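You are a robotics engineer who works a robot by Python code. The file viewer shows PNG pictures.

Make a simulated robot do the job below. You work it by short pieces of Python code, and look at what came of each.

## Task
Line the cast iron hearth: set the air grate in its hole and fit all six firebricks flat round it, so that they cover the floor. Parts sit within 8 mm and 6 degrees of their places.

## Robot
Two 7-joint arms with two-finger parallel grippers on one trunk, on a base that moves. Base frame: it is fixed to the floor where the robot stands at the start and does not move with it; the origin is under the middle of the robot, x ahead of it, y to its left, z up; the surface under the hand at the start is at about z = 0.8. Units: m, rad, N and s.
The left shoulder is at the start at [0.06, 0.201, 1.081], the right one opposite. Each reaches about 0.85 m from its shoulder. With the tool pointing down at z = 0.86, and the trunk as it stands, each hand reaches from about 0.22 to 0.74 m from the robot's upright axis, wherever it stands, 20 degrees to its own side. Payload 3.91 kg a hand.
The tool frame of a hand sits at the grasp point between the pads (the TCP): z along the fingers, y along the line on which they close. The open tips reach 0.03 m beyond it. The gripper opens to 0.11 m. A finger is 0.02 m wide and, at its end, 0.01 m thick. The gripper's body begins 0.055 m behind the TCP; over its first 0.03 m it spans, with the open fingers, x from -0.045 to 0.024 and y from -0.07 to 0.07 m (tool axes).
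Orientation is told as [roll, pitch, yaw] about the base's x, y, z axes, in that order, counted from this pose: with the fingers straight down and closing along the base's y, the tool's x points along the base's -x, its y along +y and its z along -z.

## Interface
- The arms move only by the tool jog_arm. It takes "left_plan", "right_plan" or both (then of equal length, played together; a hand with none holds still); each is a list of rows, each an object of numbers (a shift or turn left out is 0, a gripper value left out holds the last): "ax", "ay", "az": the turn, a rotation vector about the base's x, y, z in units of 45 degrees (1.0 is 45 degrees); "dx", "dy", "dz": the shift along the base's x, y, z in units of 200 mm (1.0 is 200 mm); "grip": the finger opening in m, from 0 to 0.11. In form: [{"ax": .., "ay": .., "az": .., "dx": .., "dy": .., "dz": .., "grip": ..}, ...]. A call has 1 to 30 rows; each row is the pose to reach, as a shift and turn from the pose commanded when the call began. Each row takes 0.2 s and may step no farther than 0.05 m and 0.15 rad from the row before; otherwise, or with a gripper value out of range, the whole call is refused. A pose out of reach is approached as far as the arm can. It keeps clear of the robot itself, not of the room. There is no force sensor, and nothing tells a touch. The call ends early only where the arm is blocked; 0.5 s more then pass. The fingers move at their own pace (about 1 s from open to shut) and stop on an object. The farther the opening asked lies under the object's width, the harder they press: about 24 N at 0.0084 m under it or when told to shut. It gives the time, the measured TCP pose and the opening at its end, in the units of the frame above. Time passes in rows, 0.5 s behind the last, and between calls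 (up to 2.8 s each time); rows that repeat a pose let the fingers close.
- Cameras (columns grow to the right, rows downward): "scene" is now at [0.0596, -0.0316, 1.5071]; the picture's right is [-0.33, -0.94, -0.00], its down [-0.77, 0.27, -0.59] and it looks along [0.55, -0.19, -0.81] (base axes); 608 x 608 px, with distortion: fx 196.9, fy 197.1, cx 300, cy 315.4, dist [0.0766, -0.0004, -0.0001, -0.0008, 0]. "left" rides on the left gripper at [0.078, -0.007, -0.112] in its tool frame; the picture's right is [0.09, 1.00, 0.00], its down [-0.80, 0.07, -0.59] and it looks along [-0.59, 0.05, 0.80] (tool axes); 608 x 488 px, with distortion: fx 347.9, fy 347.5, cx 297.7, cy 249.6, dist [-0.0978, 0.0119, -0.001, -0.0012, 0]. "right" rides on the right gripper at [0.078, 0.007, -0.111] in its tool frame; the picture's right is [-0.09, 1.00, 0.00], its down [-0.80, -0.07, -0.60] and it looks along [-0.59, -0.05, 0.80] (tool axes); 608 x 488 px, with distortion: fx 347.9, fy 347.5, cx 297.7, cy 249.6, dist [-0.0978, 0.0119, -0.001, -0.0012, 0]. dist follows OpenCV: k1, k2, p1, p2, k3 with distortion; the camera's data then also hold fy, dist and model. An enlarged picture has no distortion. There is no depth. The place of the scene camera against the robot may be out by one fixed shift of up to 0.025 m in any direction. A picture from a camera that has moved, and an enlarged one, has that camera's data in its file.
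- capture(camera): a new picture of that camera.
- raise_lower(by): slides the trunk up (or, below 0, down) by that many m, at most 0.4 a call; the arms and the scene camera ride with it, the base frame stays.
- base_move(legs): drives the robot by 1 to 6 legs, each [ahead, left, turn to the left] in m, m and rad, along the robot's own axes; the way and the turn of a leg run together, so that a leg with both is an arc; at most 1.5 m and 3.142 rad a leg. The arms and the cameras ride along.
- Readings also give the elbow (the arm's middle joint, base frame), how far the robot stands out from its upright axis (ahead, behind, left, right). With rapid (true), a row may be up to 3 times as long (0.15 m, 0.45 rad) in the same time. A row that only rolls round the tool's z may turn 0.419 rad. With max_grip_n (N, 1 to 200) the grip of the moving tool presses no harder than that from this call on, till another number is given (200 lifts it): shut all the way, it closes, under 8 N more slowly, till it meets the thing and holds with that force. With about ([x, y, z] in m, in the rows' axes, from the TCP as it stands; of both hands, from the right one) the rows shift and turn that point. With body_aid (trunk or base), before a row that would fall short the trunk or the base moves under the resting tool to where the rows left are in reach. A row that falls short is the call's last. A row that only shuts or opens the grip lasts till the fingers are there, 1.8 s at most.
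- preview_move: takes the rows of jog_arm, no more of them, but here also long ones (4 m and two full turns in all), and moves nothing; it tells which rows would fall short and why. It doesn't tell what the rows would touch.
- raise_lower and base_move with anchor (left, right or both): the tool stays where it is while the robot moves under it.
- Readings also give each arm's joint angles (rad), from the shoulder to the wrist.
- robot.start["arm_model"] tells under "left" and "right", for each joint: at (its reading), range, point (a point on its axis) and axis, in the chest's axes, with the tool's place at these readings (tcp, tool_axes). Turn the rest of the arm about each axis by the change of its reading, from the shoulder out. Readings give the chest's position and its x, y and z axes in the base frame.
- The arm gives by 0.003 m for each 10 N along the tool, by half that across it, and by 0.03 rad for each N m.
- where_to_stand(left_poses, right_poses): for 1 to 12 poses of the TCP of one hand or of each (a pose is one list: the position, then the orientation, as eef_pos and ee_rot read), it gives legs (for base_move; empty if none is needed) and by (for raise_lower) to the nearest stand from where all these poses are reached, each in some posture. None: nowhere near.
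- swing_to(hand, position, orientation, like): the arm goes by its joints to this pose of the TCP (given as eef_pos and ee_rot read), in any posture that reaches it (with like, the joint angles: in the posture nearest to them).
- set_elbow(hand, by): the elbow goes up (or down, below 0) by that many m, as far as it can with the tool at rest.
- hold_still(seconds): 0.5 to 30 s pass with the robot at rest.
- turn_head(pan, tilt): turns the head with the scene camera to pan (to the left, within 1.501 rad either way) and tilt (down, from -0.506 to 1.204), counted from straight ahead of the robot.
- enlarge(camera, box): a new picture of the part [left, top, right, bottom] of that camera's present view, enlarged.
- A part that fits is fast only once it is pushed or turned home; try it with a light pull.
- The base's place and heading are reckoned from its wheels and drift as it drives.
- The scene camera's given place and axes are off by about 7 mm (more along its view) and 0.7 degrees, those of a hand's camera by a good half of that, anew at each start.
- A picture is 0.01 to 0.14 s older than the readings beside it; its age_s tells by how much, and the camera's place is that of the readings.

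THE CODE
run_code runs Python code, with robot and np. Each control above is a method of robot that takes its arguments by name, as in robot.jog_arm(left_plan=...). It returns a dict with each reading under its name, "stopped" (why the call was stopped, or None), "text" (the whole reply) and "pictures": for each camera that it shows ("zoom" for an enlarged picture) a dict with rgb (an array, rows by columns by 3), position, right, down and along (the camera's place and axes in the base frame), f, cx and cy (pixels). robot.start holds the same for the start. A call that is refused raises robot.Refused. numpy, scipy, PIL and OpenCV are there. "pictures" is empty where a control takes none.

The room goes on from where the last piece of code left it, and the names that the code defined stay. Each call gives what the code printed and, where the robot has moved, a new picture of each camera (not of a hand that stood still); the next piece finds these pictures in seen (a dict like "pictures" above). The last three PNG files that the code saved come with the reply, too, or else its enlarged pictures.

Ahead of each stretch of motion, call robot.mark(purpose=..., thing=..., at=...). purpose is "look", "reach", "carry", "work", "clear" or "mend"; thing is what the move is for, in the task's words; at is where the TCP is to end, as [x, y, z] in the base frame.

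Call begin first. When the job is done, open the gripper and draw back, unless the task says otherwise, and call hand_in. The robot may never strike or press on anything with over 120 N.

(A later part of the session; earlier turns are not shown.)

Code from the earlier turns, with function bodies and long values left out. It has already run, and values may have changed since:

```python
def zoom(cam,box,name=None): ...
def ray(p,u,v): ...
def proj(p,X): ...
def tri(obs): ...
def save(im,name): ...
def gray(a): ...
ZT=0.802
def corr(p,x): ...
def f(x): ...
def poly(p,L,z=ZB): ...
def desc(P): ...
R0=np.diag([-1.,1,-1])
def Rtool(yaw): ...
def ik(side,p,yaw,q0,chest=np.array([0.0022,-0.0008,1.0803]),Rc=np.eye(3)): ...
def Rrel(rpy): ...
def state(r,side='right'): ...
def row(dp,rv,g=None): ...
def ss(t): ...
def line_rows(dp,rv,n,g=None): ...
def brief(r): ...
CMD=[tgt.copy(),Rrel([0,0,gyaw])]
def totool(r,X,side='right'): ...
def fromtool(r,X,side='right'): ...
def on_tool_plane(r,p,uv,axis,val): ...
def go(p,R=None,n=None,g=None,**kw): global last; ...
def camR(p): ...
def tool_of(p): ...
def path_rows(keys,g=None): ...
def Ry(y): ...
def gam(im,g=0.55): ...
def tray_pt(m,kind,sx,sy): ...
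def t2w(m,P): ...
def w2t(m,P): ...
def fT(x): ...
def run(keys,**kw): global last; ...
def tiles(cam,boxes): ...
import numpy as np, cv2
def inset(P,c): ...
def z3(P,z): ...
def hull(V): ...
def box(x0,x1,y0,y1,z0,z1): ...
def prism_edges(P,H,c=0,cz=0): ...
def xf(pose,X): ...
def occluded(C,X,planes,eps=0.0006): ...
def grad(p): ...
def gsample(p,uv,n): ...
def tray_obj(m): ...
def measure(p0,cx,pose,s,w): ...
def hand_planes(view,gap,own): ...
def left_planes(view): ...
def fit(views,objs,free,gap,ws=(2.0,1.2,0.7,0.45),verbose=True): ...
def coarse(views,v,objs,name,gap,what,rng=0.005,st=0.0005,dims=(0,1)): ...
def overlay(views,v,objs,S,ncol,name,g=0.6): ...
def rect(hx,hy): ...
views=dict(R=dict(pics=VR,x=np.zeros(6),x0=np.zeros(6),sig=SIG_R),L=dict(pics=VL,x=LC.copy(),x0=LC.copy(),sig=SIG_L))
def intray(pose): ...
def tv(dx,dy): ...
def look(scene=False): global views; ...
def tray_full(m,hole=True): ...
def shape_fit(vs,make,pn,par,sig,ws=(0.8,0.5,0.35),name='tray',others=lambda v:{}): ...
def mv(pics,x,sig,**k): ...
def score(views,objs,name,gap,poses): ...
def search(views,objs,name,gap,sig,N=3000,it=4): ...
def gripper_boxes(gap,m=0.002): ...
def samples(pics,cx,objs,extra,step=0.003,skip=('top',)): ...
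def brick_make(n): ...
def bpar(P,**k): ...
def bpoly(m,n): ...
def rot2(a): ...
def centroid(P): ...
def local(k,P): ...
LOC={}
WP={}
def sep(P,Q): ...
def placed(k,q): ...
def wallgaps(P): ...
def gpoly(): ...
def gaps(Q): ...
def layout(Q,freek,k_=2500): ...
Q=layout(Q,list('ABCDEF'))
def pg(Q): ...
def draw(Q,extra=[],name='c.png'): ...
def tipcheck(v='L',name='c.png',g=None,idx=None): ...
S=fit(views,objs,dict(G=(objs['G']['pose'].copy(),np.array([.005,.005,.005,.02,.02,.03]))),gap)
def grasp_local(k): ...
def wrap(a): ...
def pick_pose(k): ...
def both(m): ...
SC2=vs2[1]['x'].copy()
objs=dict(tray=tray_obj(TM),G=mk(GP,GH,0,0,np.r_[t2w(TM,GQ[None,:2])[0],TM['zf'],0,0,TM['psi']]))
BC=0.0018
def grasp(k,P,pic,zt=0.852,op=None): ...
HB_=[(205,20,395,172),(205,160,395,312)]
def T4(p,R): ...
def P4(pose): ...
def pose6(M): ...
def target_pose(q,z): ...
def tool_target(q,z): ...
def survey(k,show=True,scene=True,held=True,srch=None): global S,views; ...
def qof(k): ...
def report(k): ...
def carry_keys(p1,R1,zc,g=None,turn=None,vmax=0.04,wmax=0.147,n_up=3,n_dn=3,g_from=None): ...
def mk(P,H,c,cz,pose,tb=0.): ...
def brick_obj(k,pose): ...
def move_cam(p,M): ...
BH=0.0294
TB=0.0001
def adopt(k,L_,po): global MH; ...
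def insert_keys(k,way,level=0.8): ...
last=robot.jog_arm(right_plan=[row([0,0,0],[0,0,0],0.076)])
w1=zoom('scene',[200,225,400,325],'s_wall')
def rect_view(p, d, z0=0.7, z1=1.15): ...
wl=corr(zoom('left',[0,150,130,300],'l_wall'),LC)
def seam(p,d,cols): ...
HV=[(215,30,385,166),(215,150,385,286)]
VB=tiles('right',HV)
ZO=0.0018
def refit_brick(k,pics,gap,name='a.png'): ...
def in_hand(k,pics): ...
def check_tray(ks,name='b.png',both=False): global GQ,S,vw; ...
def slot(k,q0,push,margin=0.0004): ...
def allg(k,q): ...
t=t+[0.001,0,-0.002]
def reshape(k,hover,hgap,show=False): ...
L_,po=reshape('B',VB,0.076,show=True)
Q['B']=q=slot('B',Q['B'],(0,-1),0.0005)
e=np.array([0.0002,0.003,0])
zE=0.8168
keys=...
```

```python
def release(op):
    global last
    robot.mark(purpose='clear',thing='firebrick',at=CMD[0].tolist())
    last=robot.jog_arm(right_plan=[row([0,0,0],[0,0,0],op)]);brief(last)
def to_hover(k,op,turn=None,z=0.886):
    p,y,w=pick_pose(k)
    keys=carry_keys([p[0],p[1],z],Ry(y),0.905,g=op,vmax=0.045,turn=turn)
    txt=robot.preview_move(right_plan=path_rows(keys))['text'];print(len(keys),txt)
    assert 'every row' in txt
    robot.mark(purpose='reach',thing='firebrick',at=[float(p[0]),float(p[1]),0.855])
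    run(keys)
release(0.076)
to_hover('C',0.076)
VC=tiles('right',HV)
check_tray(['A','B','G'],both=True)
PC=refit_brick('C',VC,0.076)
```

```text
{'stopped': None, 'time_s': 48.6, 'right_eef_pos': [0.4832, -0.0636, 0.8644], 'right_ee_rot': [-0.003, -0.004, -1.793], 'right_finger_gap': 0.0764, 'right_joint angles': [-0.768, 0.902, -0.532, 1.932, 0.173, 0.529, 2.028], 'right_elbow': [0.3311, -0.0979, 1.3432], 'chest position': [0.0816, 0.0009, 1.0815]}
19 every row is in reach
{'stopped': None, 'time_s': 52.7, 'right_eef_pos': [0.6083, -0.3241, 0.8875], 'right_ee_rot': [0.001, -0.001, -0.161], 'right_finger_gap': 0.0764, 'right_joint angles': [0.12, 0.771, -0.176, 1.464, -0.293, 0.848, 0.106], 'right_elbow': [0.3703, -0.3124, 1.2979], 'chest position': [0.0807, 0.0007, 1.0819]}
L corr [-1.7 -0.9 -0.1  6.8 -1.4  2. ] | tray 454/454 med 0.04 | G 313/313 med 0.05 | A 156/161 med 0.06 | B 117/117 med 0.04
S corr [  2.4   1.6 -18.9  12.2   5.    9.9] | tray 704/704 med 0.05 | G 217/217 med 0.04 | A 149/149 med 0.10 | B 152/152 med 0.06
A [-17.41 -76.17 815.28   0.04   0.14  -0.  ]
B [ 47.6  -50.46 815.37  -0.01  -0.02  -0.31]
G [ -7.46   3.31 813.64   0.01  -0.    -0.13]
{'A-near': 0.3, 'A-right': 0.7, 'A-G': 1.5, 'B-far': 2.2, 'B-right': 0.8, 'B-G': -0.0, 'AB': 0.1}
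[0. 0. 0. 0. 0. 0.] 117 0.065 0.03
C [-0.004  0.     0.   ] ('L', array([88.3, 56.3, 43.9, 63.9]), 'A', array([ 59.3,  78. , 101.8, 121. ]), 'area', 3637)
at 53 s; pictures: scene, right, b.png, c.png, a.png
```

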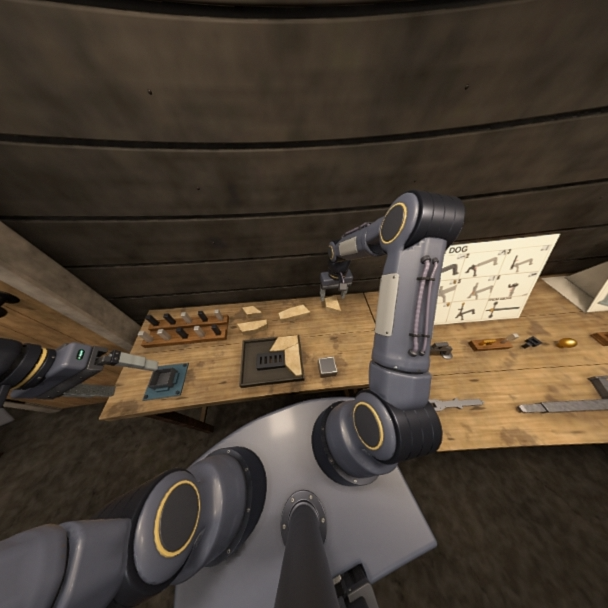

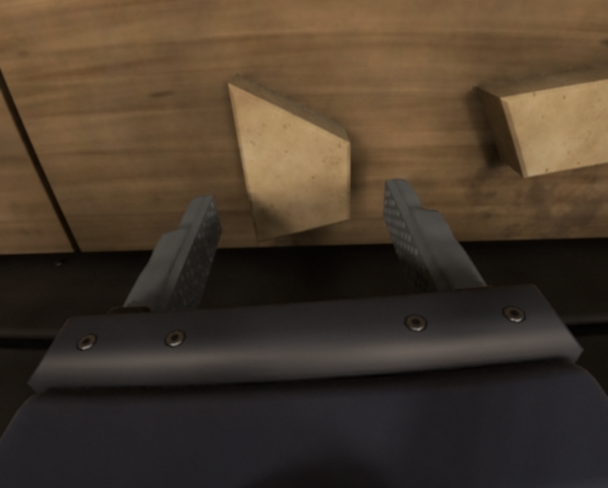

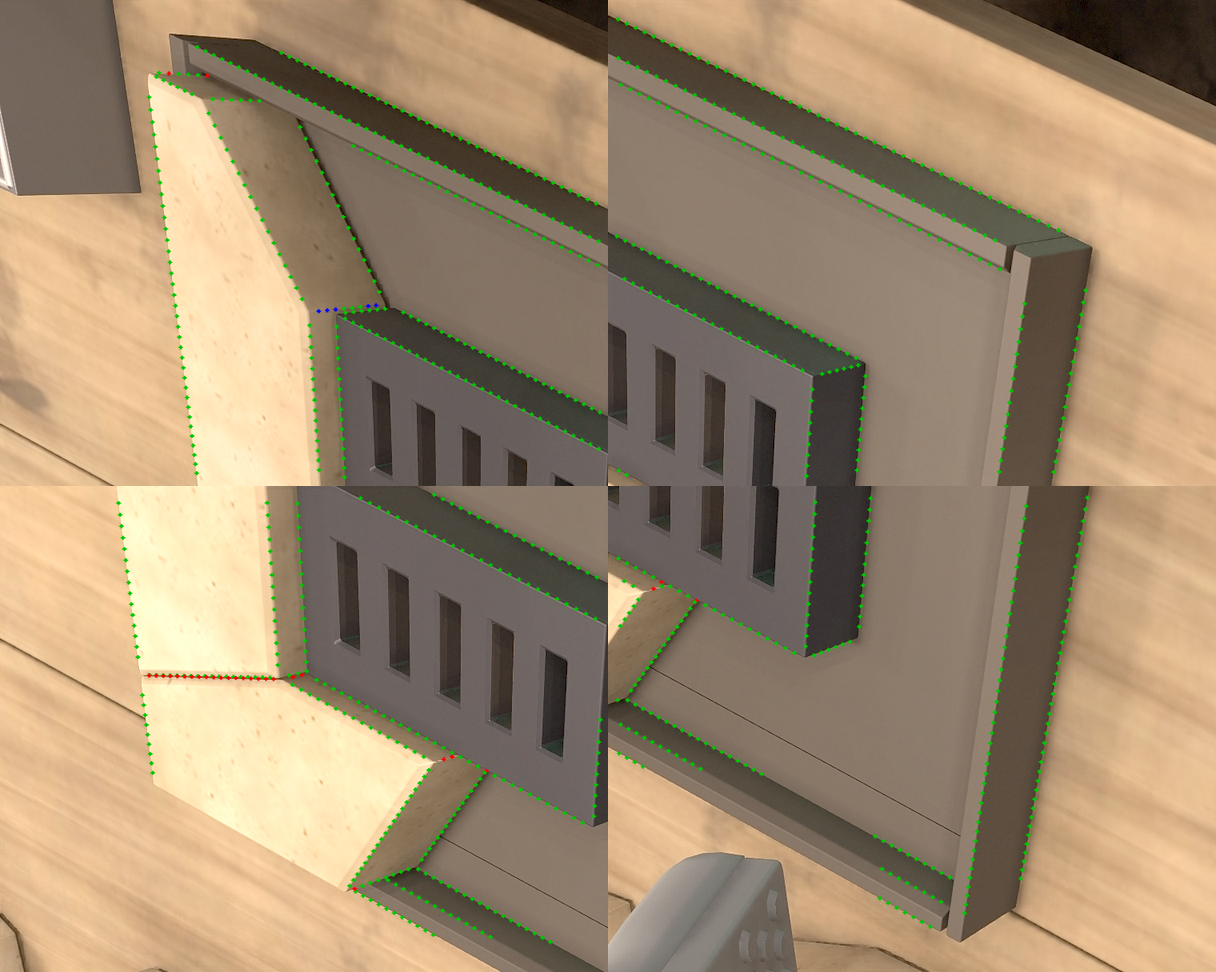

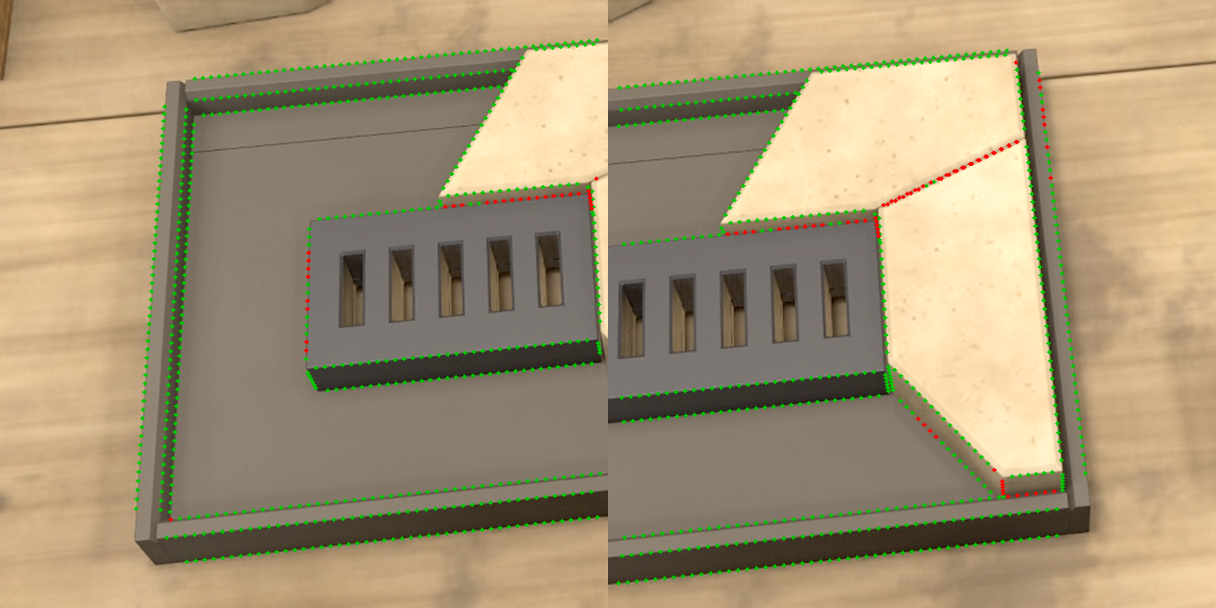

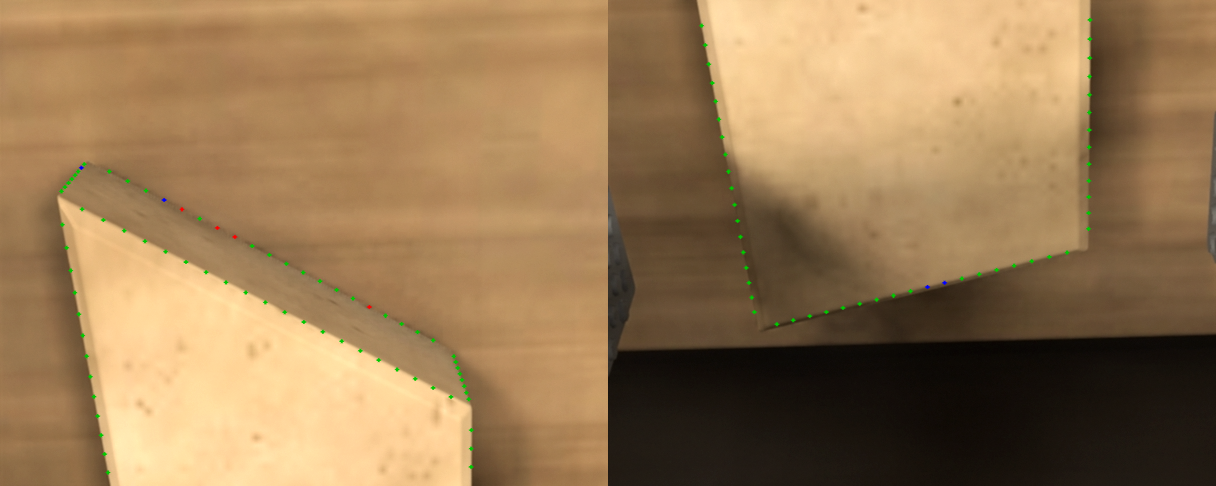

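```python
wr1=zoom('right',[0,230,110,370]);wr2=zoom('right',[520,220,608,350])
save(np.vstack([gam(rect_view(p,0.015,0.76,0.90),0.45) for p in(wr1,wr2,wl,corr(w1,SC2))]),'a.png')
grasp('C',PC,VC[0],zt=0.855)
VH=tiles('right',HB_)
MH=in_hand('C',VH)
```

```text
corr [-0.0031 -0.0005 -0.0328] -0.9
{'stopped': None, 'time_s': 54.7, 'right_eef_pos': [0.6049, -0.3252, 0.854], 'right_ee_rot': [-0.001, 0.002, -0.179], 'right_finger_gap': 0.0554, 'right_joint angles': [0.14, 0.831, -0.187, 1.477, -0.293, 0.773, 0.124], 'right_elbow': [0.3847, -0.314, 1.2826], 'chest position': [0.0807, 0.0007, 1.0819]}
R corr [-0.  0.  0.  0.  0. -0.] | C 94/96 med 0.03
pose [ 0.6059 -0.3258  0.8031  0.0066 -0.002  -1.741 ] in hand [-0.0001 -0.003  -0.0502  0.0081 -0.0006 -1.5679]
at 55 s; pictures: scene, right, a.png
```

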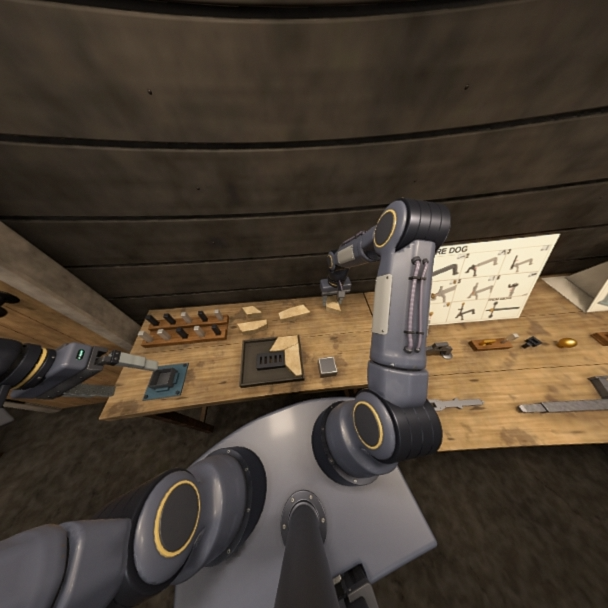

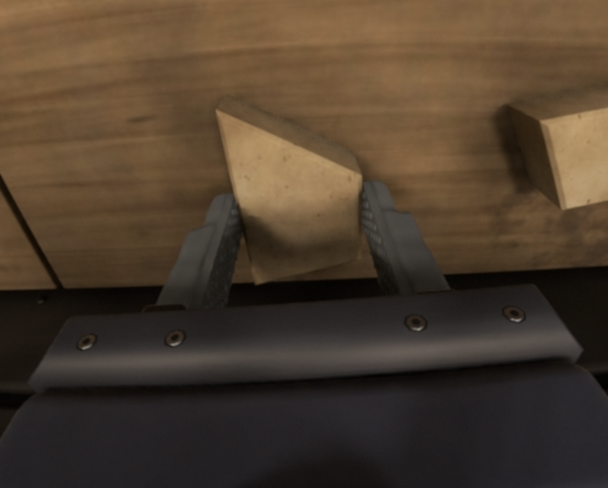

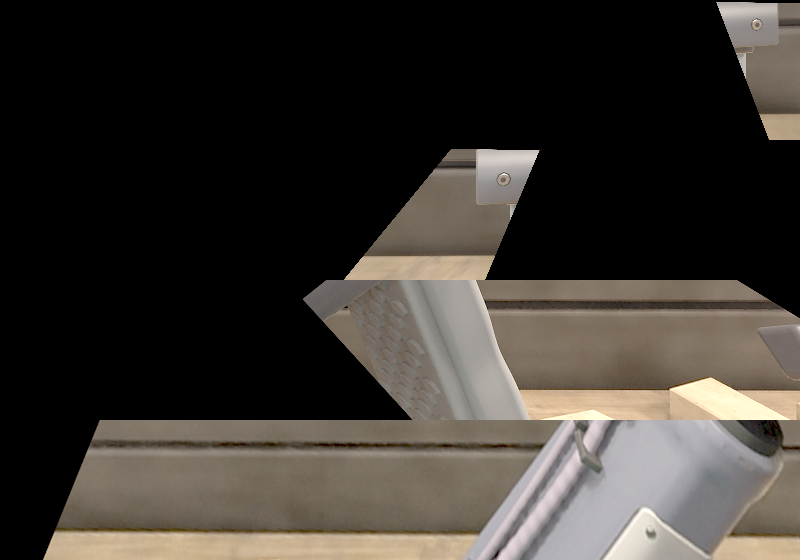

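```python
wr3=zoom('right',[0,240,110,340])
def find_nail(p,uv_native,pn):
    o,d=ray(pn,*uv_native);return proj(p,o+d*0.2)[0]
save(np.hstack([gam(wr1['rgb'],0.45),gam(wr3['rgb'],0.45)]),'a.png')
Q['C']=slot('C',Q['C'],(0,-1),0.0005);allg('C',Q['C']);print(Q['C'])
t,Rn=tool_target(Q['C']+[0.0003,0.004,0],0.851);print(t,np.degrees(Rn.as_euler('xyz')))
t=t+[0.002,0,-0.0015];Rn=Ry(Rn.as_euler('xyz')[2])
keys=carry_keys(t,Rn,0.912)
print(len(keys),robot.preview_move(right_plan=path_rows(keys))['text'])
e0=np.array([0.7280,-0.0629]);nrm=np.array([0.9765,-0.2157])
def wall_clear(keys):
    Vb=box(-0.045,0.024,-0.07,0.07,-0.13,-0.055);Vc=box(0.06,0.11,-0.02,0.03,-0.15,-0.09)
    return [round(float(((np.vstack([Vb,Vc])@(R.as_matrix()@R0).T+p)[:,:2]-e0).dot(nrm).max()*1000)) for p,R,g in keys]
print(wall_clear(keys))
```

```text
{'A-near': 0.3, 'A-right': 0.7, 'A-G': 1.5, 'B-far': 2.2, 'B-right': 0.8, 'B-G': -0.0, 'C-far': 1.0, 'C-G': 1.0, 'AB': 0.1, 'BC': 0.5}
[0.05122553 0.02238924 0.        ]
[ 0.49770529 -0.0029363   0.90122372] [ 0.03436977  0.46418646 77.07251341]
18 every row is in reach
[-14, -14, -15, -18, -24, -33, -43, -54, -67, -81, -97, -115, -134, -151, -162, -165, -165, -165]
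at 55 s; pictures: scene, a.png
```

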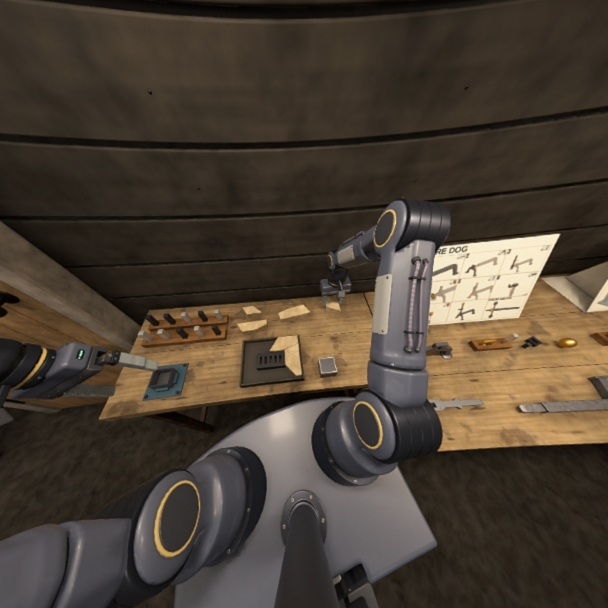

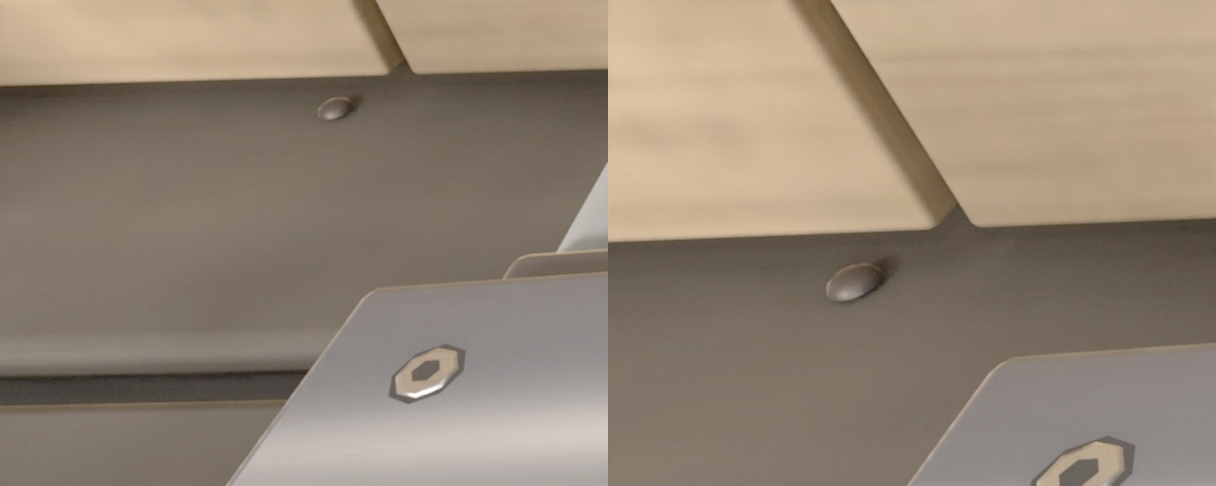

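```python
Xn,_=tri([(wr1,335,108),(wr3,854-608,282)]);Xc,_2=tri([(wr1,414,74),(wr3,977-608,227)])
print(Xn,_,Xc,_2,'nail behind corner',(Xn-Xc)[:2]@nrm,'corner d',(Xc[:2]-e0)@nrm)
robot.mark(purpose='carry',thing='firebrick',at=[float(t[0]),float(t[1]),0.866])
run(keys)
LB=[(60,0,170,100),(150,15,260,115),(65,70,175,165),(135,100,255,205)]
survey('C',show=False)
L_,po=reshape('C',VC,0.076);print(intray(po))
overlay(views,'R',objs,S,3,'a.png');overlay(views,'L',objs,S,2,'b.png')
```

```text
[ 0.64345688 -0.52522702  0.79695787] [np.float64(0.0003338618955442133), np.float64(0.0003338618955440261)] [ 0.64278671 -0.50722857  0.79049446] [np.float64(0.0004446456789094114), np.float64(0.0004446456789093714)] nail behind corner 0.004536684637420543 corner d 0.012630898109029974
{'stopped': None, 'time_s': 58.6, 'right_eef_pos': [0.4972, -0.0018, 0.9011], 'right_ee_rot': [0.001, -0.002, 1.345], 'right_finger_gap': 0.0553, 'right_joint angles': [-0.361, 0.846, 0.187, 1.782, -0.635, 0.806, -0.337], 'right_elbow': [0.3779, -0.1941, 1.3218], 'chest position': [0.0799, 0.0024, 1.0806]}
[array([0.0005, 0.001 ]), array([ 0.0005, -0.    ]), array([-0.0005, -0.    ])]
R corr [ 1.8 -1.7 -0.5  0.9 12.9 -8.1] | tray 232/232 med 0.04 | G 44/44 med 0.05 | A 24/24 med 0.46 | B 52/52 med 0.12 | C 109/109 med 0.09
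L corr [-1.  -1.4 -0.5  6.1 -0.6  1.2] | tray 372/372 med 0.03 | G 319/319 med 0.05 | A 159/161 med 0.06 | B 63/64 med 0.07 | C 77/77 med 0.05
S corr [  1.3   0.6 -19.6  13.4   3.3  10. ] | tray 488/498 med 0.05 | G 217/217 med 0.05 | A 146/147 med 0.10 | B 151/152 med 0.08 | C 130/132 med 0.10
pred [ 50.55  28.01 849.61   0.54   0.72  -0.08]
fit  [ 50.6   28.17 849.62   0.18   0.53  -0.25] target [51.23 22.39]
{'A-near': 0.3, 'A-right': 0.7, 'A-G': 1.5, 'B-far': 2.2, 'B-right': 0.8, 'B-G': -0.0, 'C-far': 1.4, 'C-G': 0.4, 'AB': 0.1, 'BC': 5.3}
tool [ 0.4978 -0.0014  0.8997] [0.0144 0.0005 1.3449] cmd [ 0.4997 -0.0029  0.8997] [0.     0.     1.3452]
bottom z [849.2 849.5 850.  849.9]
[ 1.8 -1.6 -0.4  1.2 12.7 -7.7] 99 0.048 0.03
[-1.1 -1.4 -0.6  6.3 -0.4  1.1] 112 0.052 0.03
[  1.4   0.6 -19.5  13.3   3.1   9.9] 131 0.057 0.1
[ 1.2  0.3  0.3 -0.6  6.4  2.2] 120 0.06 0.05
('L', array([88.3, 56.4, 44.4, 63.7]), 'A', array([ 59.3,  78.3, 101.1, 121.3]), 'area', 3645)
[[24.5, -48.9], [24.5, 39.4], [-30.8, 28.0], [-30.3, -16.4]] was [[24.4, -48.8], [24.4, 39.5], [-30.7, 27.8], [-30.5, -16.2]]
[ 50.43  28.29 849.79   0.06   0.51  -0.13]
at 59 s; pictures: scene, right, a.png, b.png
```

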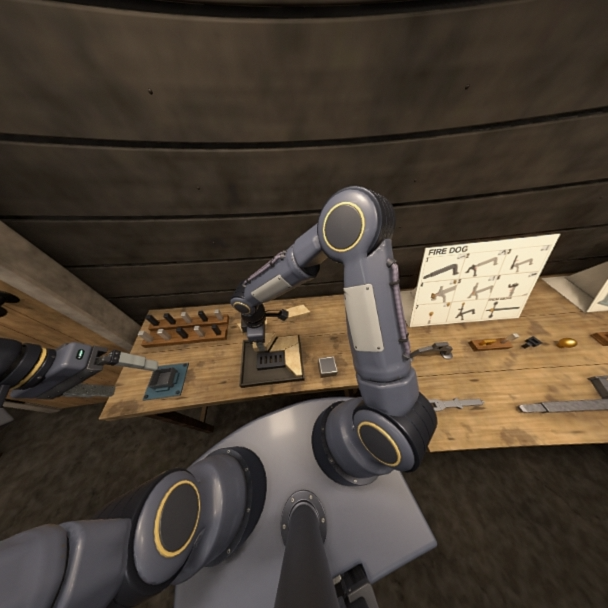

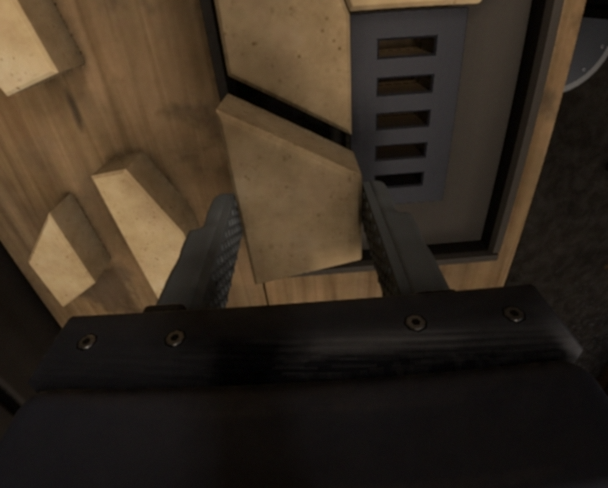

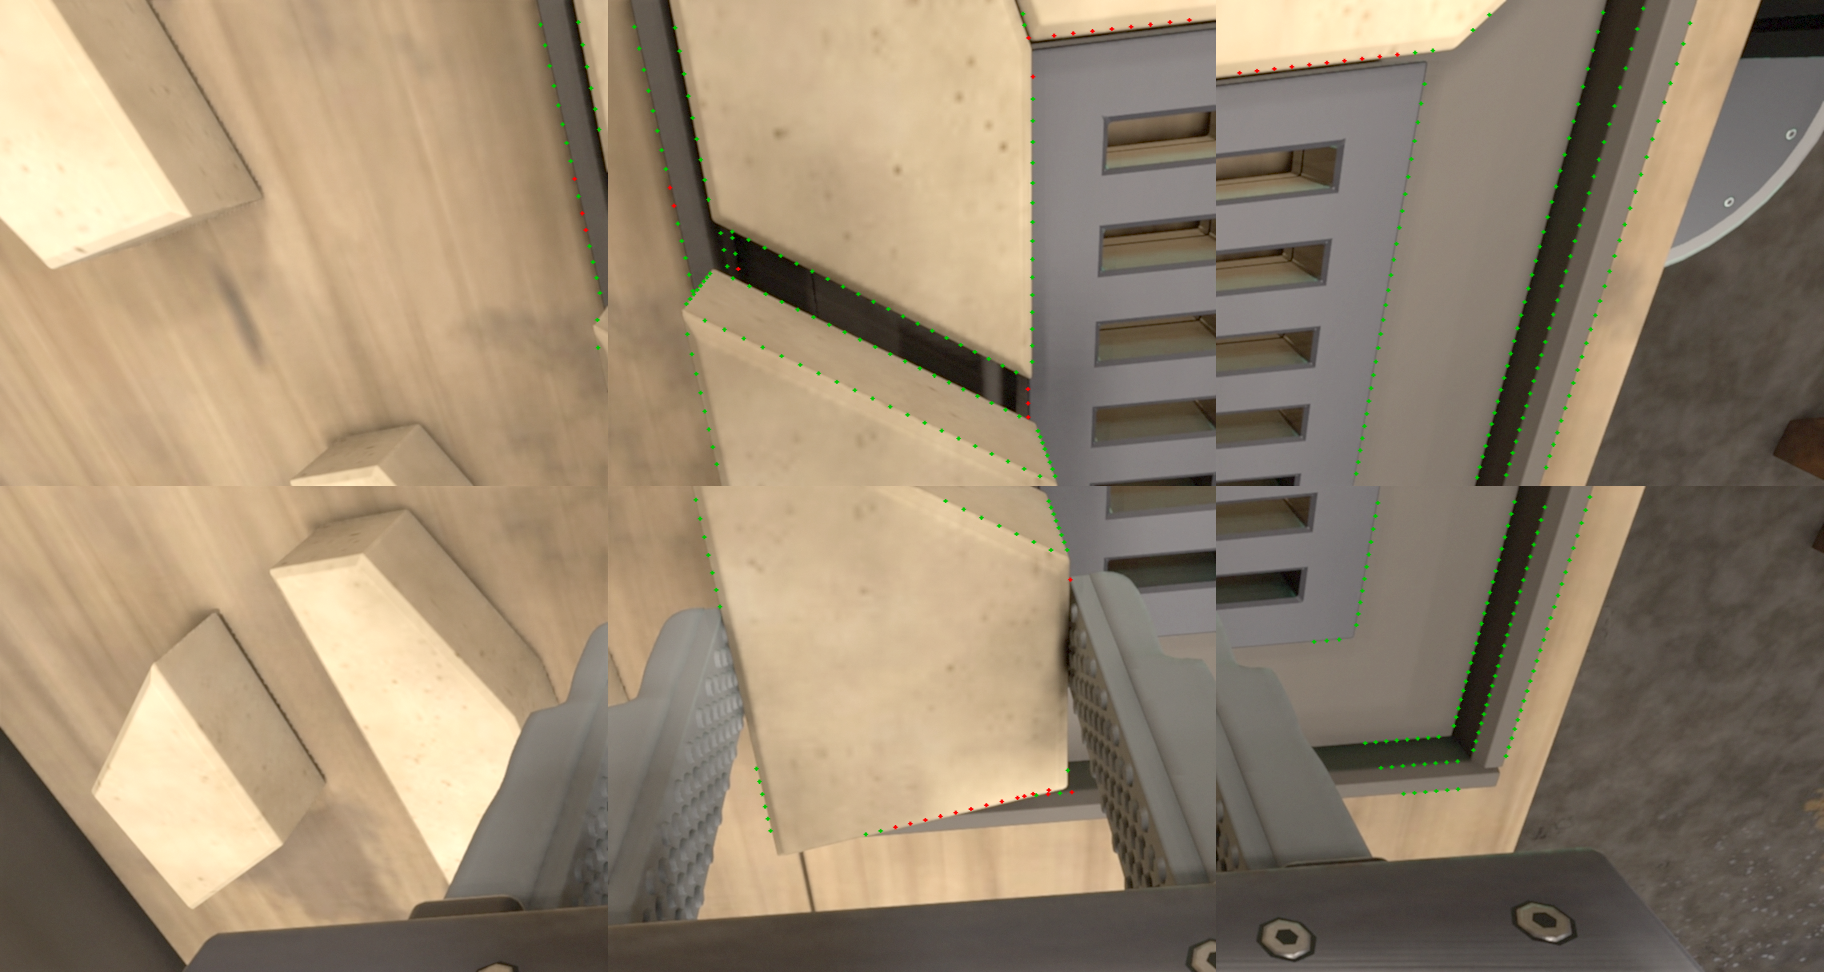

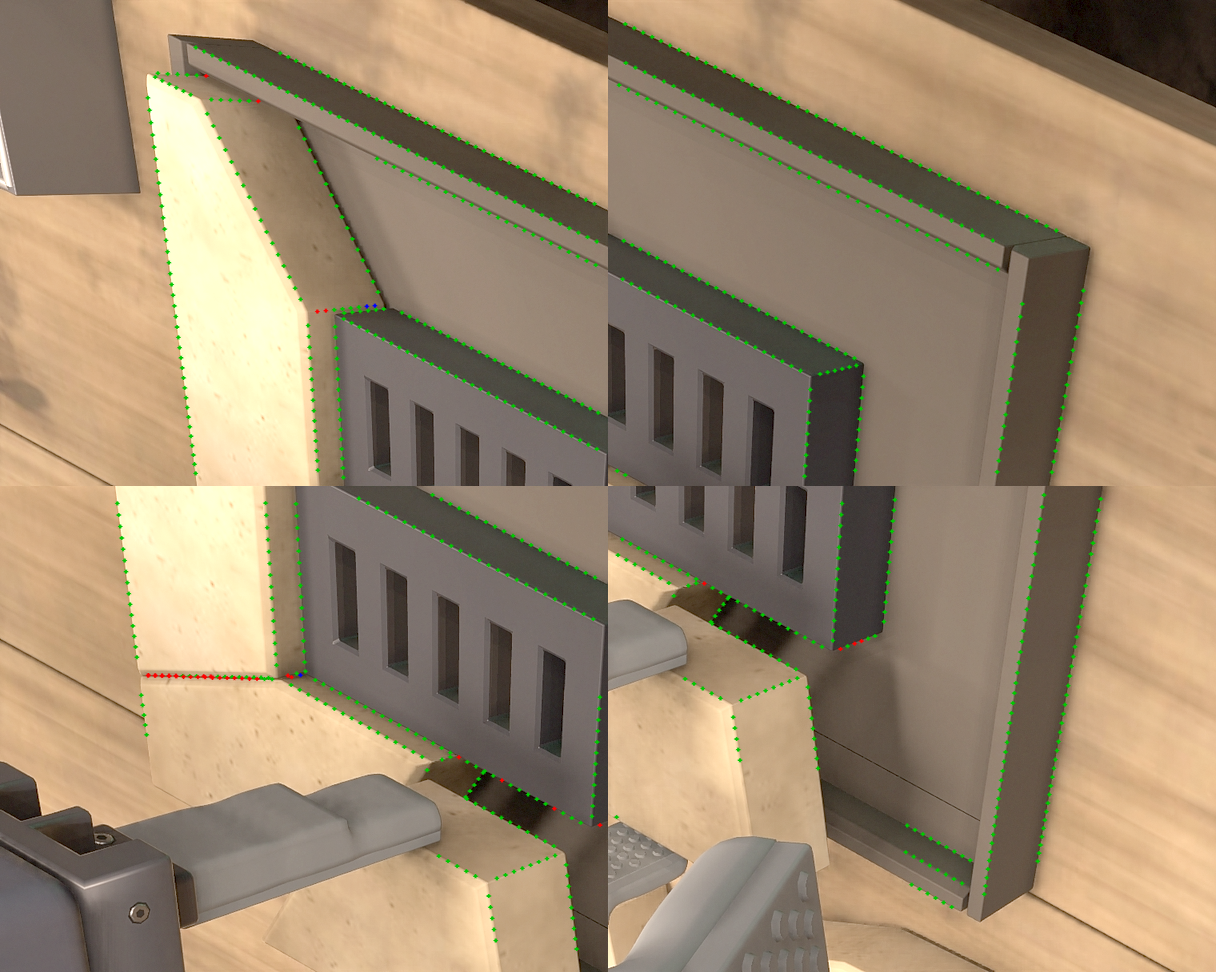

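```python
adopt('C',L_,po)
Q['C']=q=slot('C',Q['C'],(0,-1),0.0003);allg('C',q);print(q)
e=np.array([0.0003,0.003,0]);zE=0.8160;b=np.array([0.0002,0,0])
keys=insert_keys('C',[(q+e+[0,.001,0],0.847),(q+e,0.841),(q+e,0.834),(q+e*[0,1,0]+b,0.828),(q+e*[0,1,0]+b,0.822),(q+e*[0,0.4,0]+b,0.8182),(q+b,zE+0.0006),(q+b,zE)])
robot.mark(purpose='carry',thing='firebrick',at=keys[-1][0].tolist())
run(keys)
survey('C',show=False);overlay(views,'L',objs,S,2,'b.png');overlay(views,'S',objs,S,2,'c.png')
```

```text
{'A-near': 0.3, 'A-right': 0.7, 'A-G': 1.5, 'B-far': 2.2, 'B-right': 0.8, 'B-G': -0.0, 'C-far': 0.9, 'C-G': 0.9, 'AB': 0.1, 'BC': 0.3}
[0.05126076 0.02218924 0.        ]
tip z at end 0.8359
{'stopped': None, 'time_s': 60.4, 'right_eef_pos': [0.4968, -0.0087, 0.8662], 'right_ee_rot': [-0.007, -0.001, 1.345], 'right_finger_gap': 0.0553, 'right_joint angles': [-0.358, 0.909, 0.138, 1.805, -0.688, 0.712, -0.305], 'right_elbow': [0.389, -0.1849, 1.3101], 'chest position': [0.0799, 0.0023, 1.0806]}
[array([-0.0005, -0.0005]), array([0.0005, 0.0005]), array([-0.0005, -0.    ])]
R corr [  1.6  -0.3   0.2   0.8  10.  -10.4] | tray 191/191 med 0.02 | G 64/64 med 0.08 | A 27/27 med 0.06 | B 74/74 med 0.09 | C 58/67 med 0.07
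L corr [-1.  -1.3 -0.4  6.1 -0.4  1.3] | tray 374/374 med 0.03 | G 281/281 med 0.05 | A 135/140 med 0.05 | B 13/14 med 0.11 | C 56/56 med 0.06
S corr [  1.2   0.8 -19.6  13.3   3.3  10.1] | tray 475/479 med 0.05 | G 187/187 med 0.05 | A 142/146 med 0.09 | B 148/148 med 0.30 | C 61/62 med 0.09
pred [ 51.84  21.48 816.32  -0.04  -0.12  -0.21]
fit  [ 51.87  21.96 815.79   0.04   0.38  -0.17] target [51.26 22.19]
{'A-near': 0.3, 'A-right': 0.7, 'A-G': 1.5, 'B-far': 2.2, 'B-right': 0.8, 'B-G': -0.0, 'C-far': 0.2, 'C-G': 1.6, 'AB': 0.1, 'BC': 0.5}
tool [ 0.4971 -0.0081  0.8662] [0.0034 0.0023 1.3435] cmd [ 0.499  -0.009   0.8659] [-0.0071  0.0009  1.3474]
bottom z [815.6 815.7 816.  816. ]
at 60 s; pictures: scene, right, b.png, c.png
```

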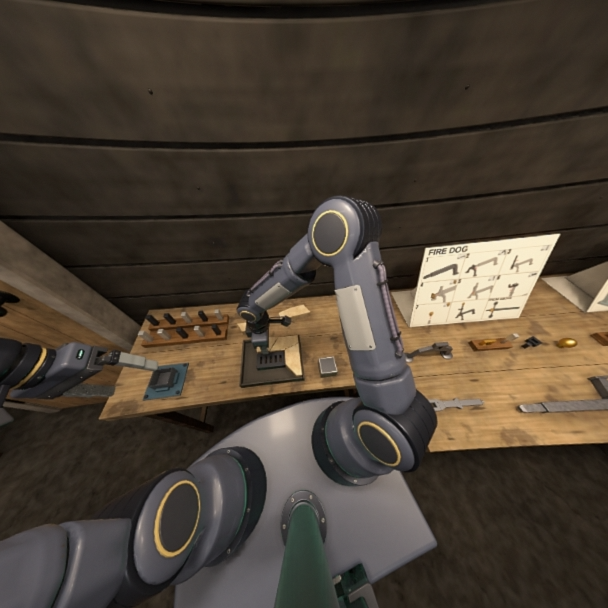

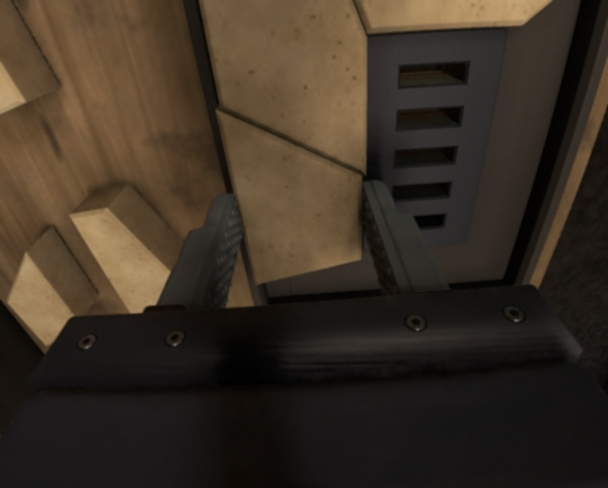

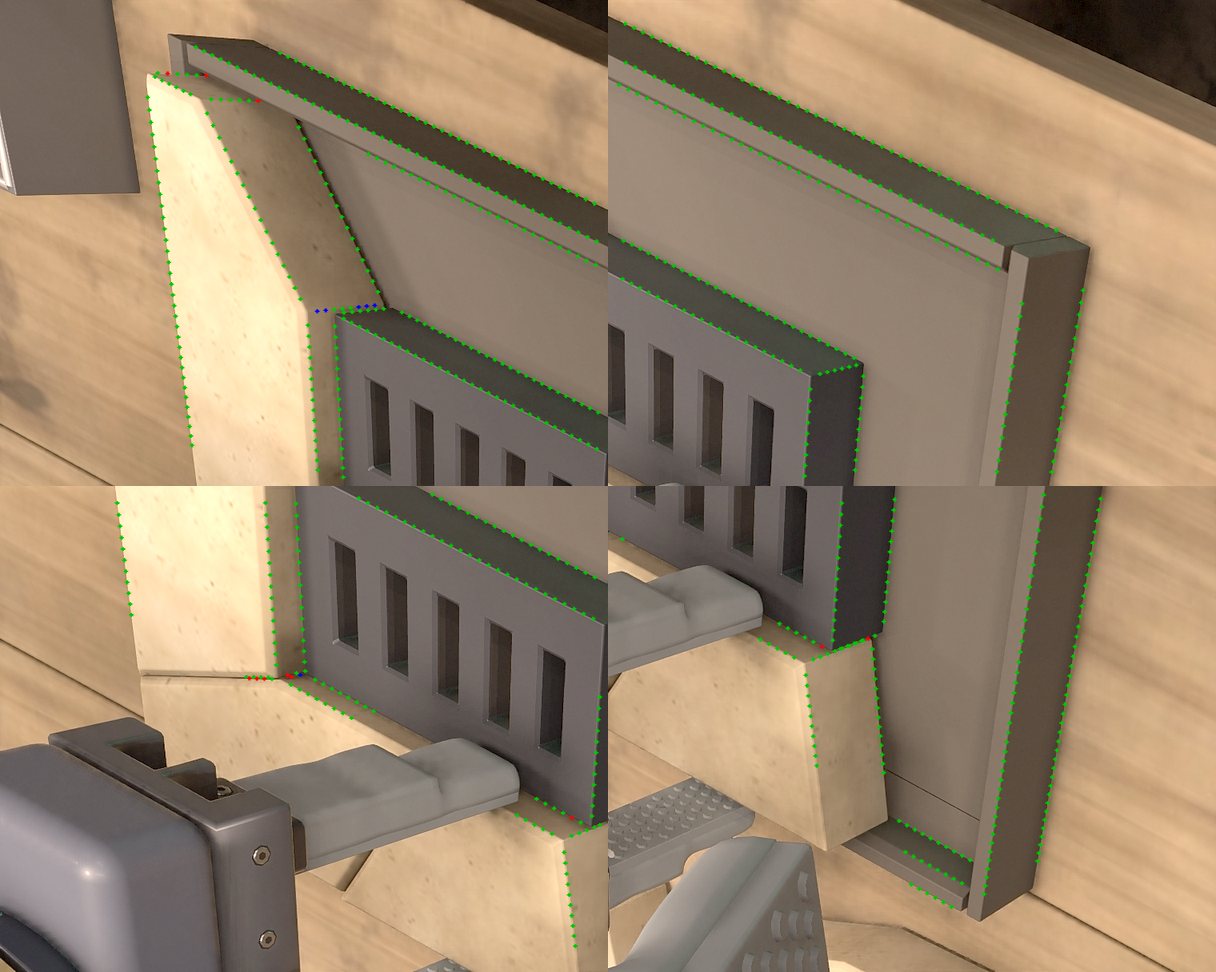

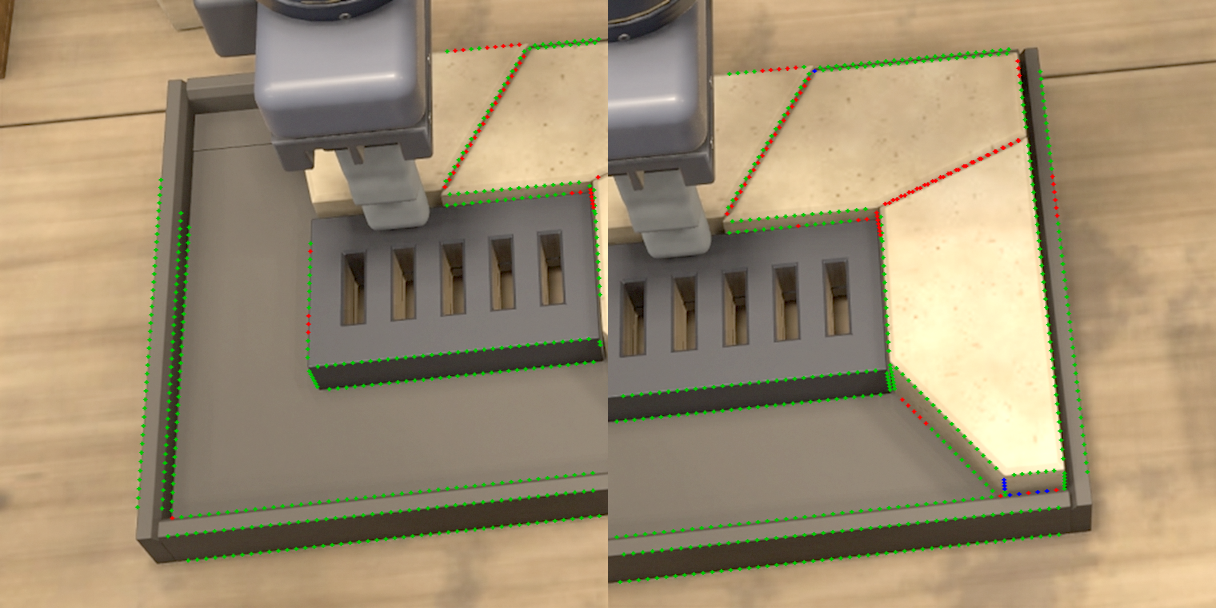

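```python
release(0.068)
to_hover('D',0.068)
VD=tiles('right',[(215,0,385,136),(215,110,385,246),(215,170,385,306)])
check_tray(['B','C','G'],both=False)
PD=refit_brick('D',VD,0.068)
```

```text
{'stopped': None, 'time_s': 61.2, 'right_eef_pos': [0.4972, -0.009, 0.8667], 'right_ee_rot': [-0.006, 0.002, 1.345], 'right_finger_gap': 0.0682, 'right_joint angles': [-0.358, 0.911, 0.14, 1.801, -0.686, 0.714, -0.309], 'right_elbow': [0.389, -0.1849, 1.3101], 'chest position': [0.0798, 0.0023, 1.0807]}
12 every row is in reach
{'stopped': None, 'time_s': 63.9, 'right_eef_pos': [0.6131, -0.1644, 0.8876], 'right_ee_rot': [0.004, -0.003, 1.537], 'right_finger_gap': 0.0682, 'right_joint angles': [0.056, 0.867, 0.211, 1.506, -0.653, 0.925, -1.014], 'right_elbow': [0.3964, -0.2891, 1.284], 'chest position': [0.08, 0.0019, 1.0807]}
L corr [ 0.7 -0.6 -0.9  5.9 -2.1  1.8] | tray 376/376 med 0.03 | G 317/317 med 0.05 | A 157/161 med 0.07 | B 92/92 med 0.08 | C 115/115 med 0.04
S corr [  1.8   1.8 -19.1  11.8   4.2   9.7] | tray 584/586 med 0.05 | G 216/216 med 0.04 | A 148/149 med 0.09 | B 152/152 med 0.08 | C 138/139 med 0.07
B [ 47.83 -50.85 814.76  -0.79   0.46  -0.3 ]
C [ 52.    21.26 813.99  -0.22   0.53  -0.32]
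G [ -7.48   3.33 813.65   0.01   0.01  -0.11]
{'A-near': 0.3, 'A-right': 0.7, 'A-G': 1.5, 'B-far': 2.0, 'B-right': 0.4, 'B-G': 0.2, 'C-far': -0.1, 'C-G': 1.8, 'AB': 0.2, 'BC': 0.2}
[-0.  0.  0.  0. -0.  0.] 145 0.052 0.1
D [-0.002   0.0015  0.    ] ('L', array([128.7,  49. ,  47.3,  63.2,  34.8]), 'A', array([ 86.9,  69.4, 110.7, 169.8, 103.3]), 'area', 5107)
at 64 s; pictures: scene, right, b.png, a.png
```

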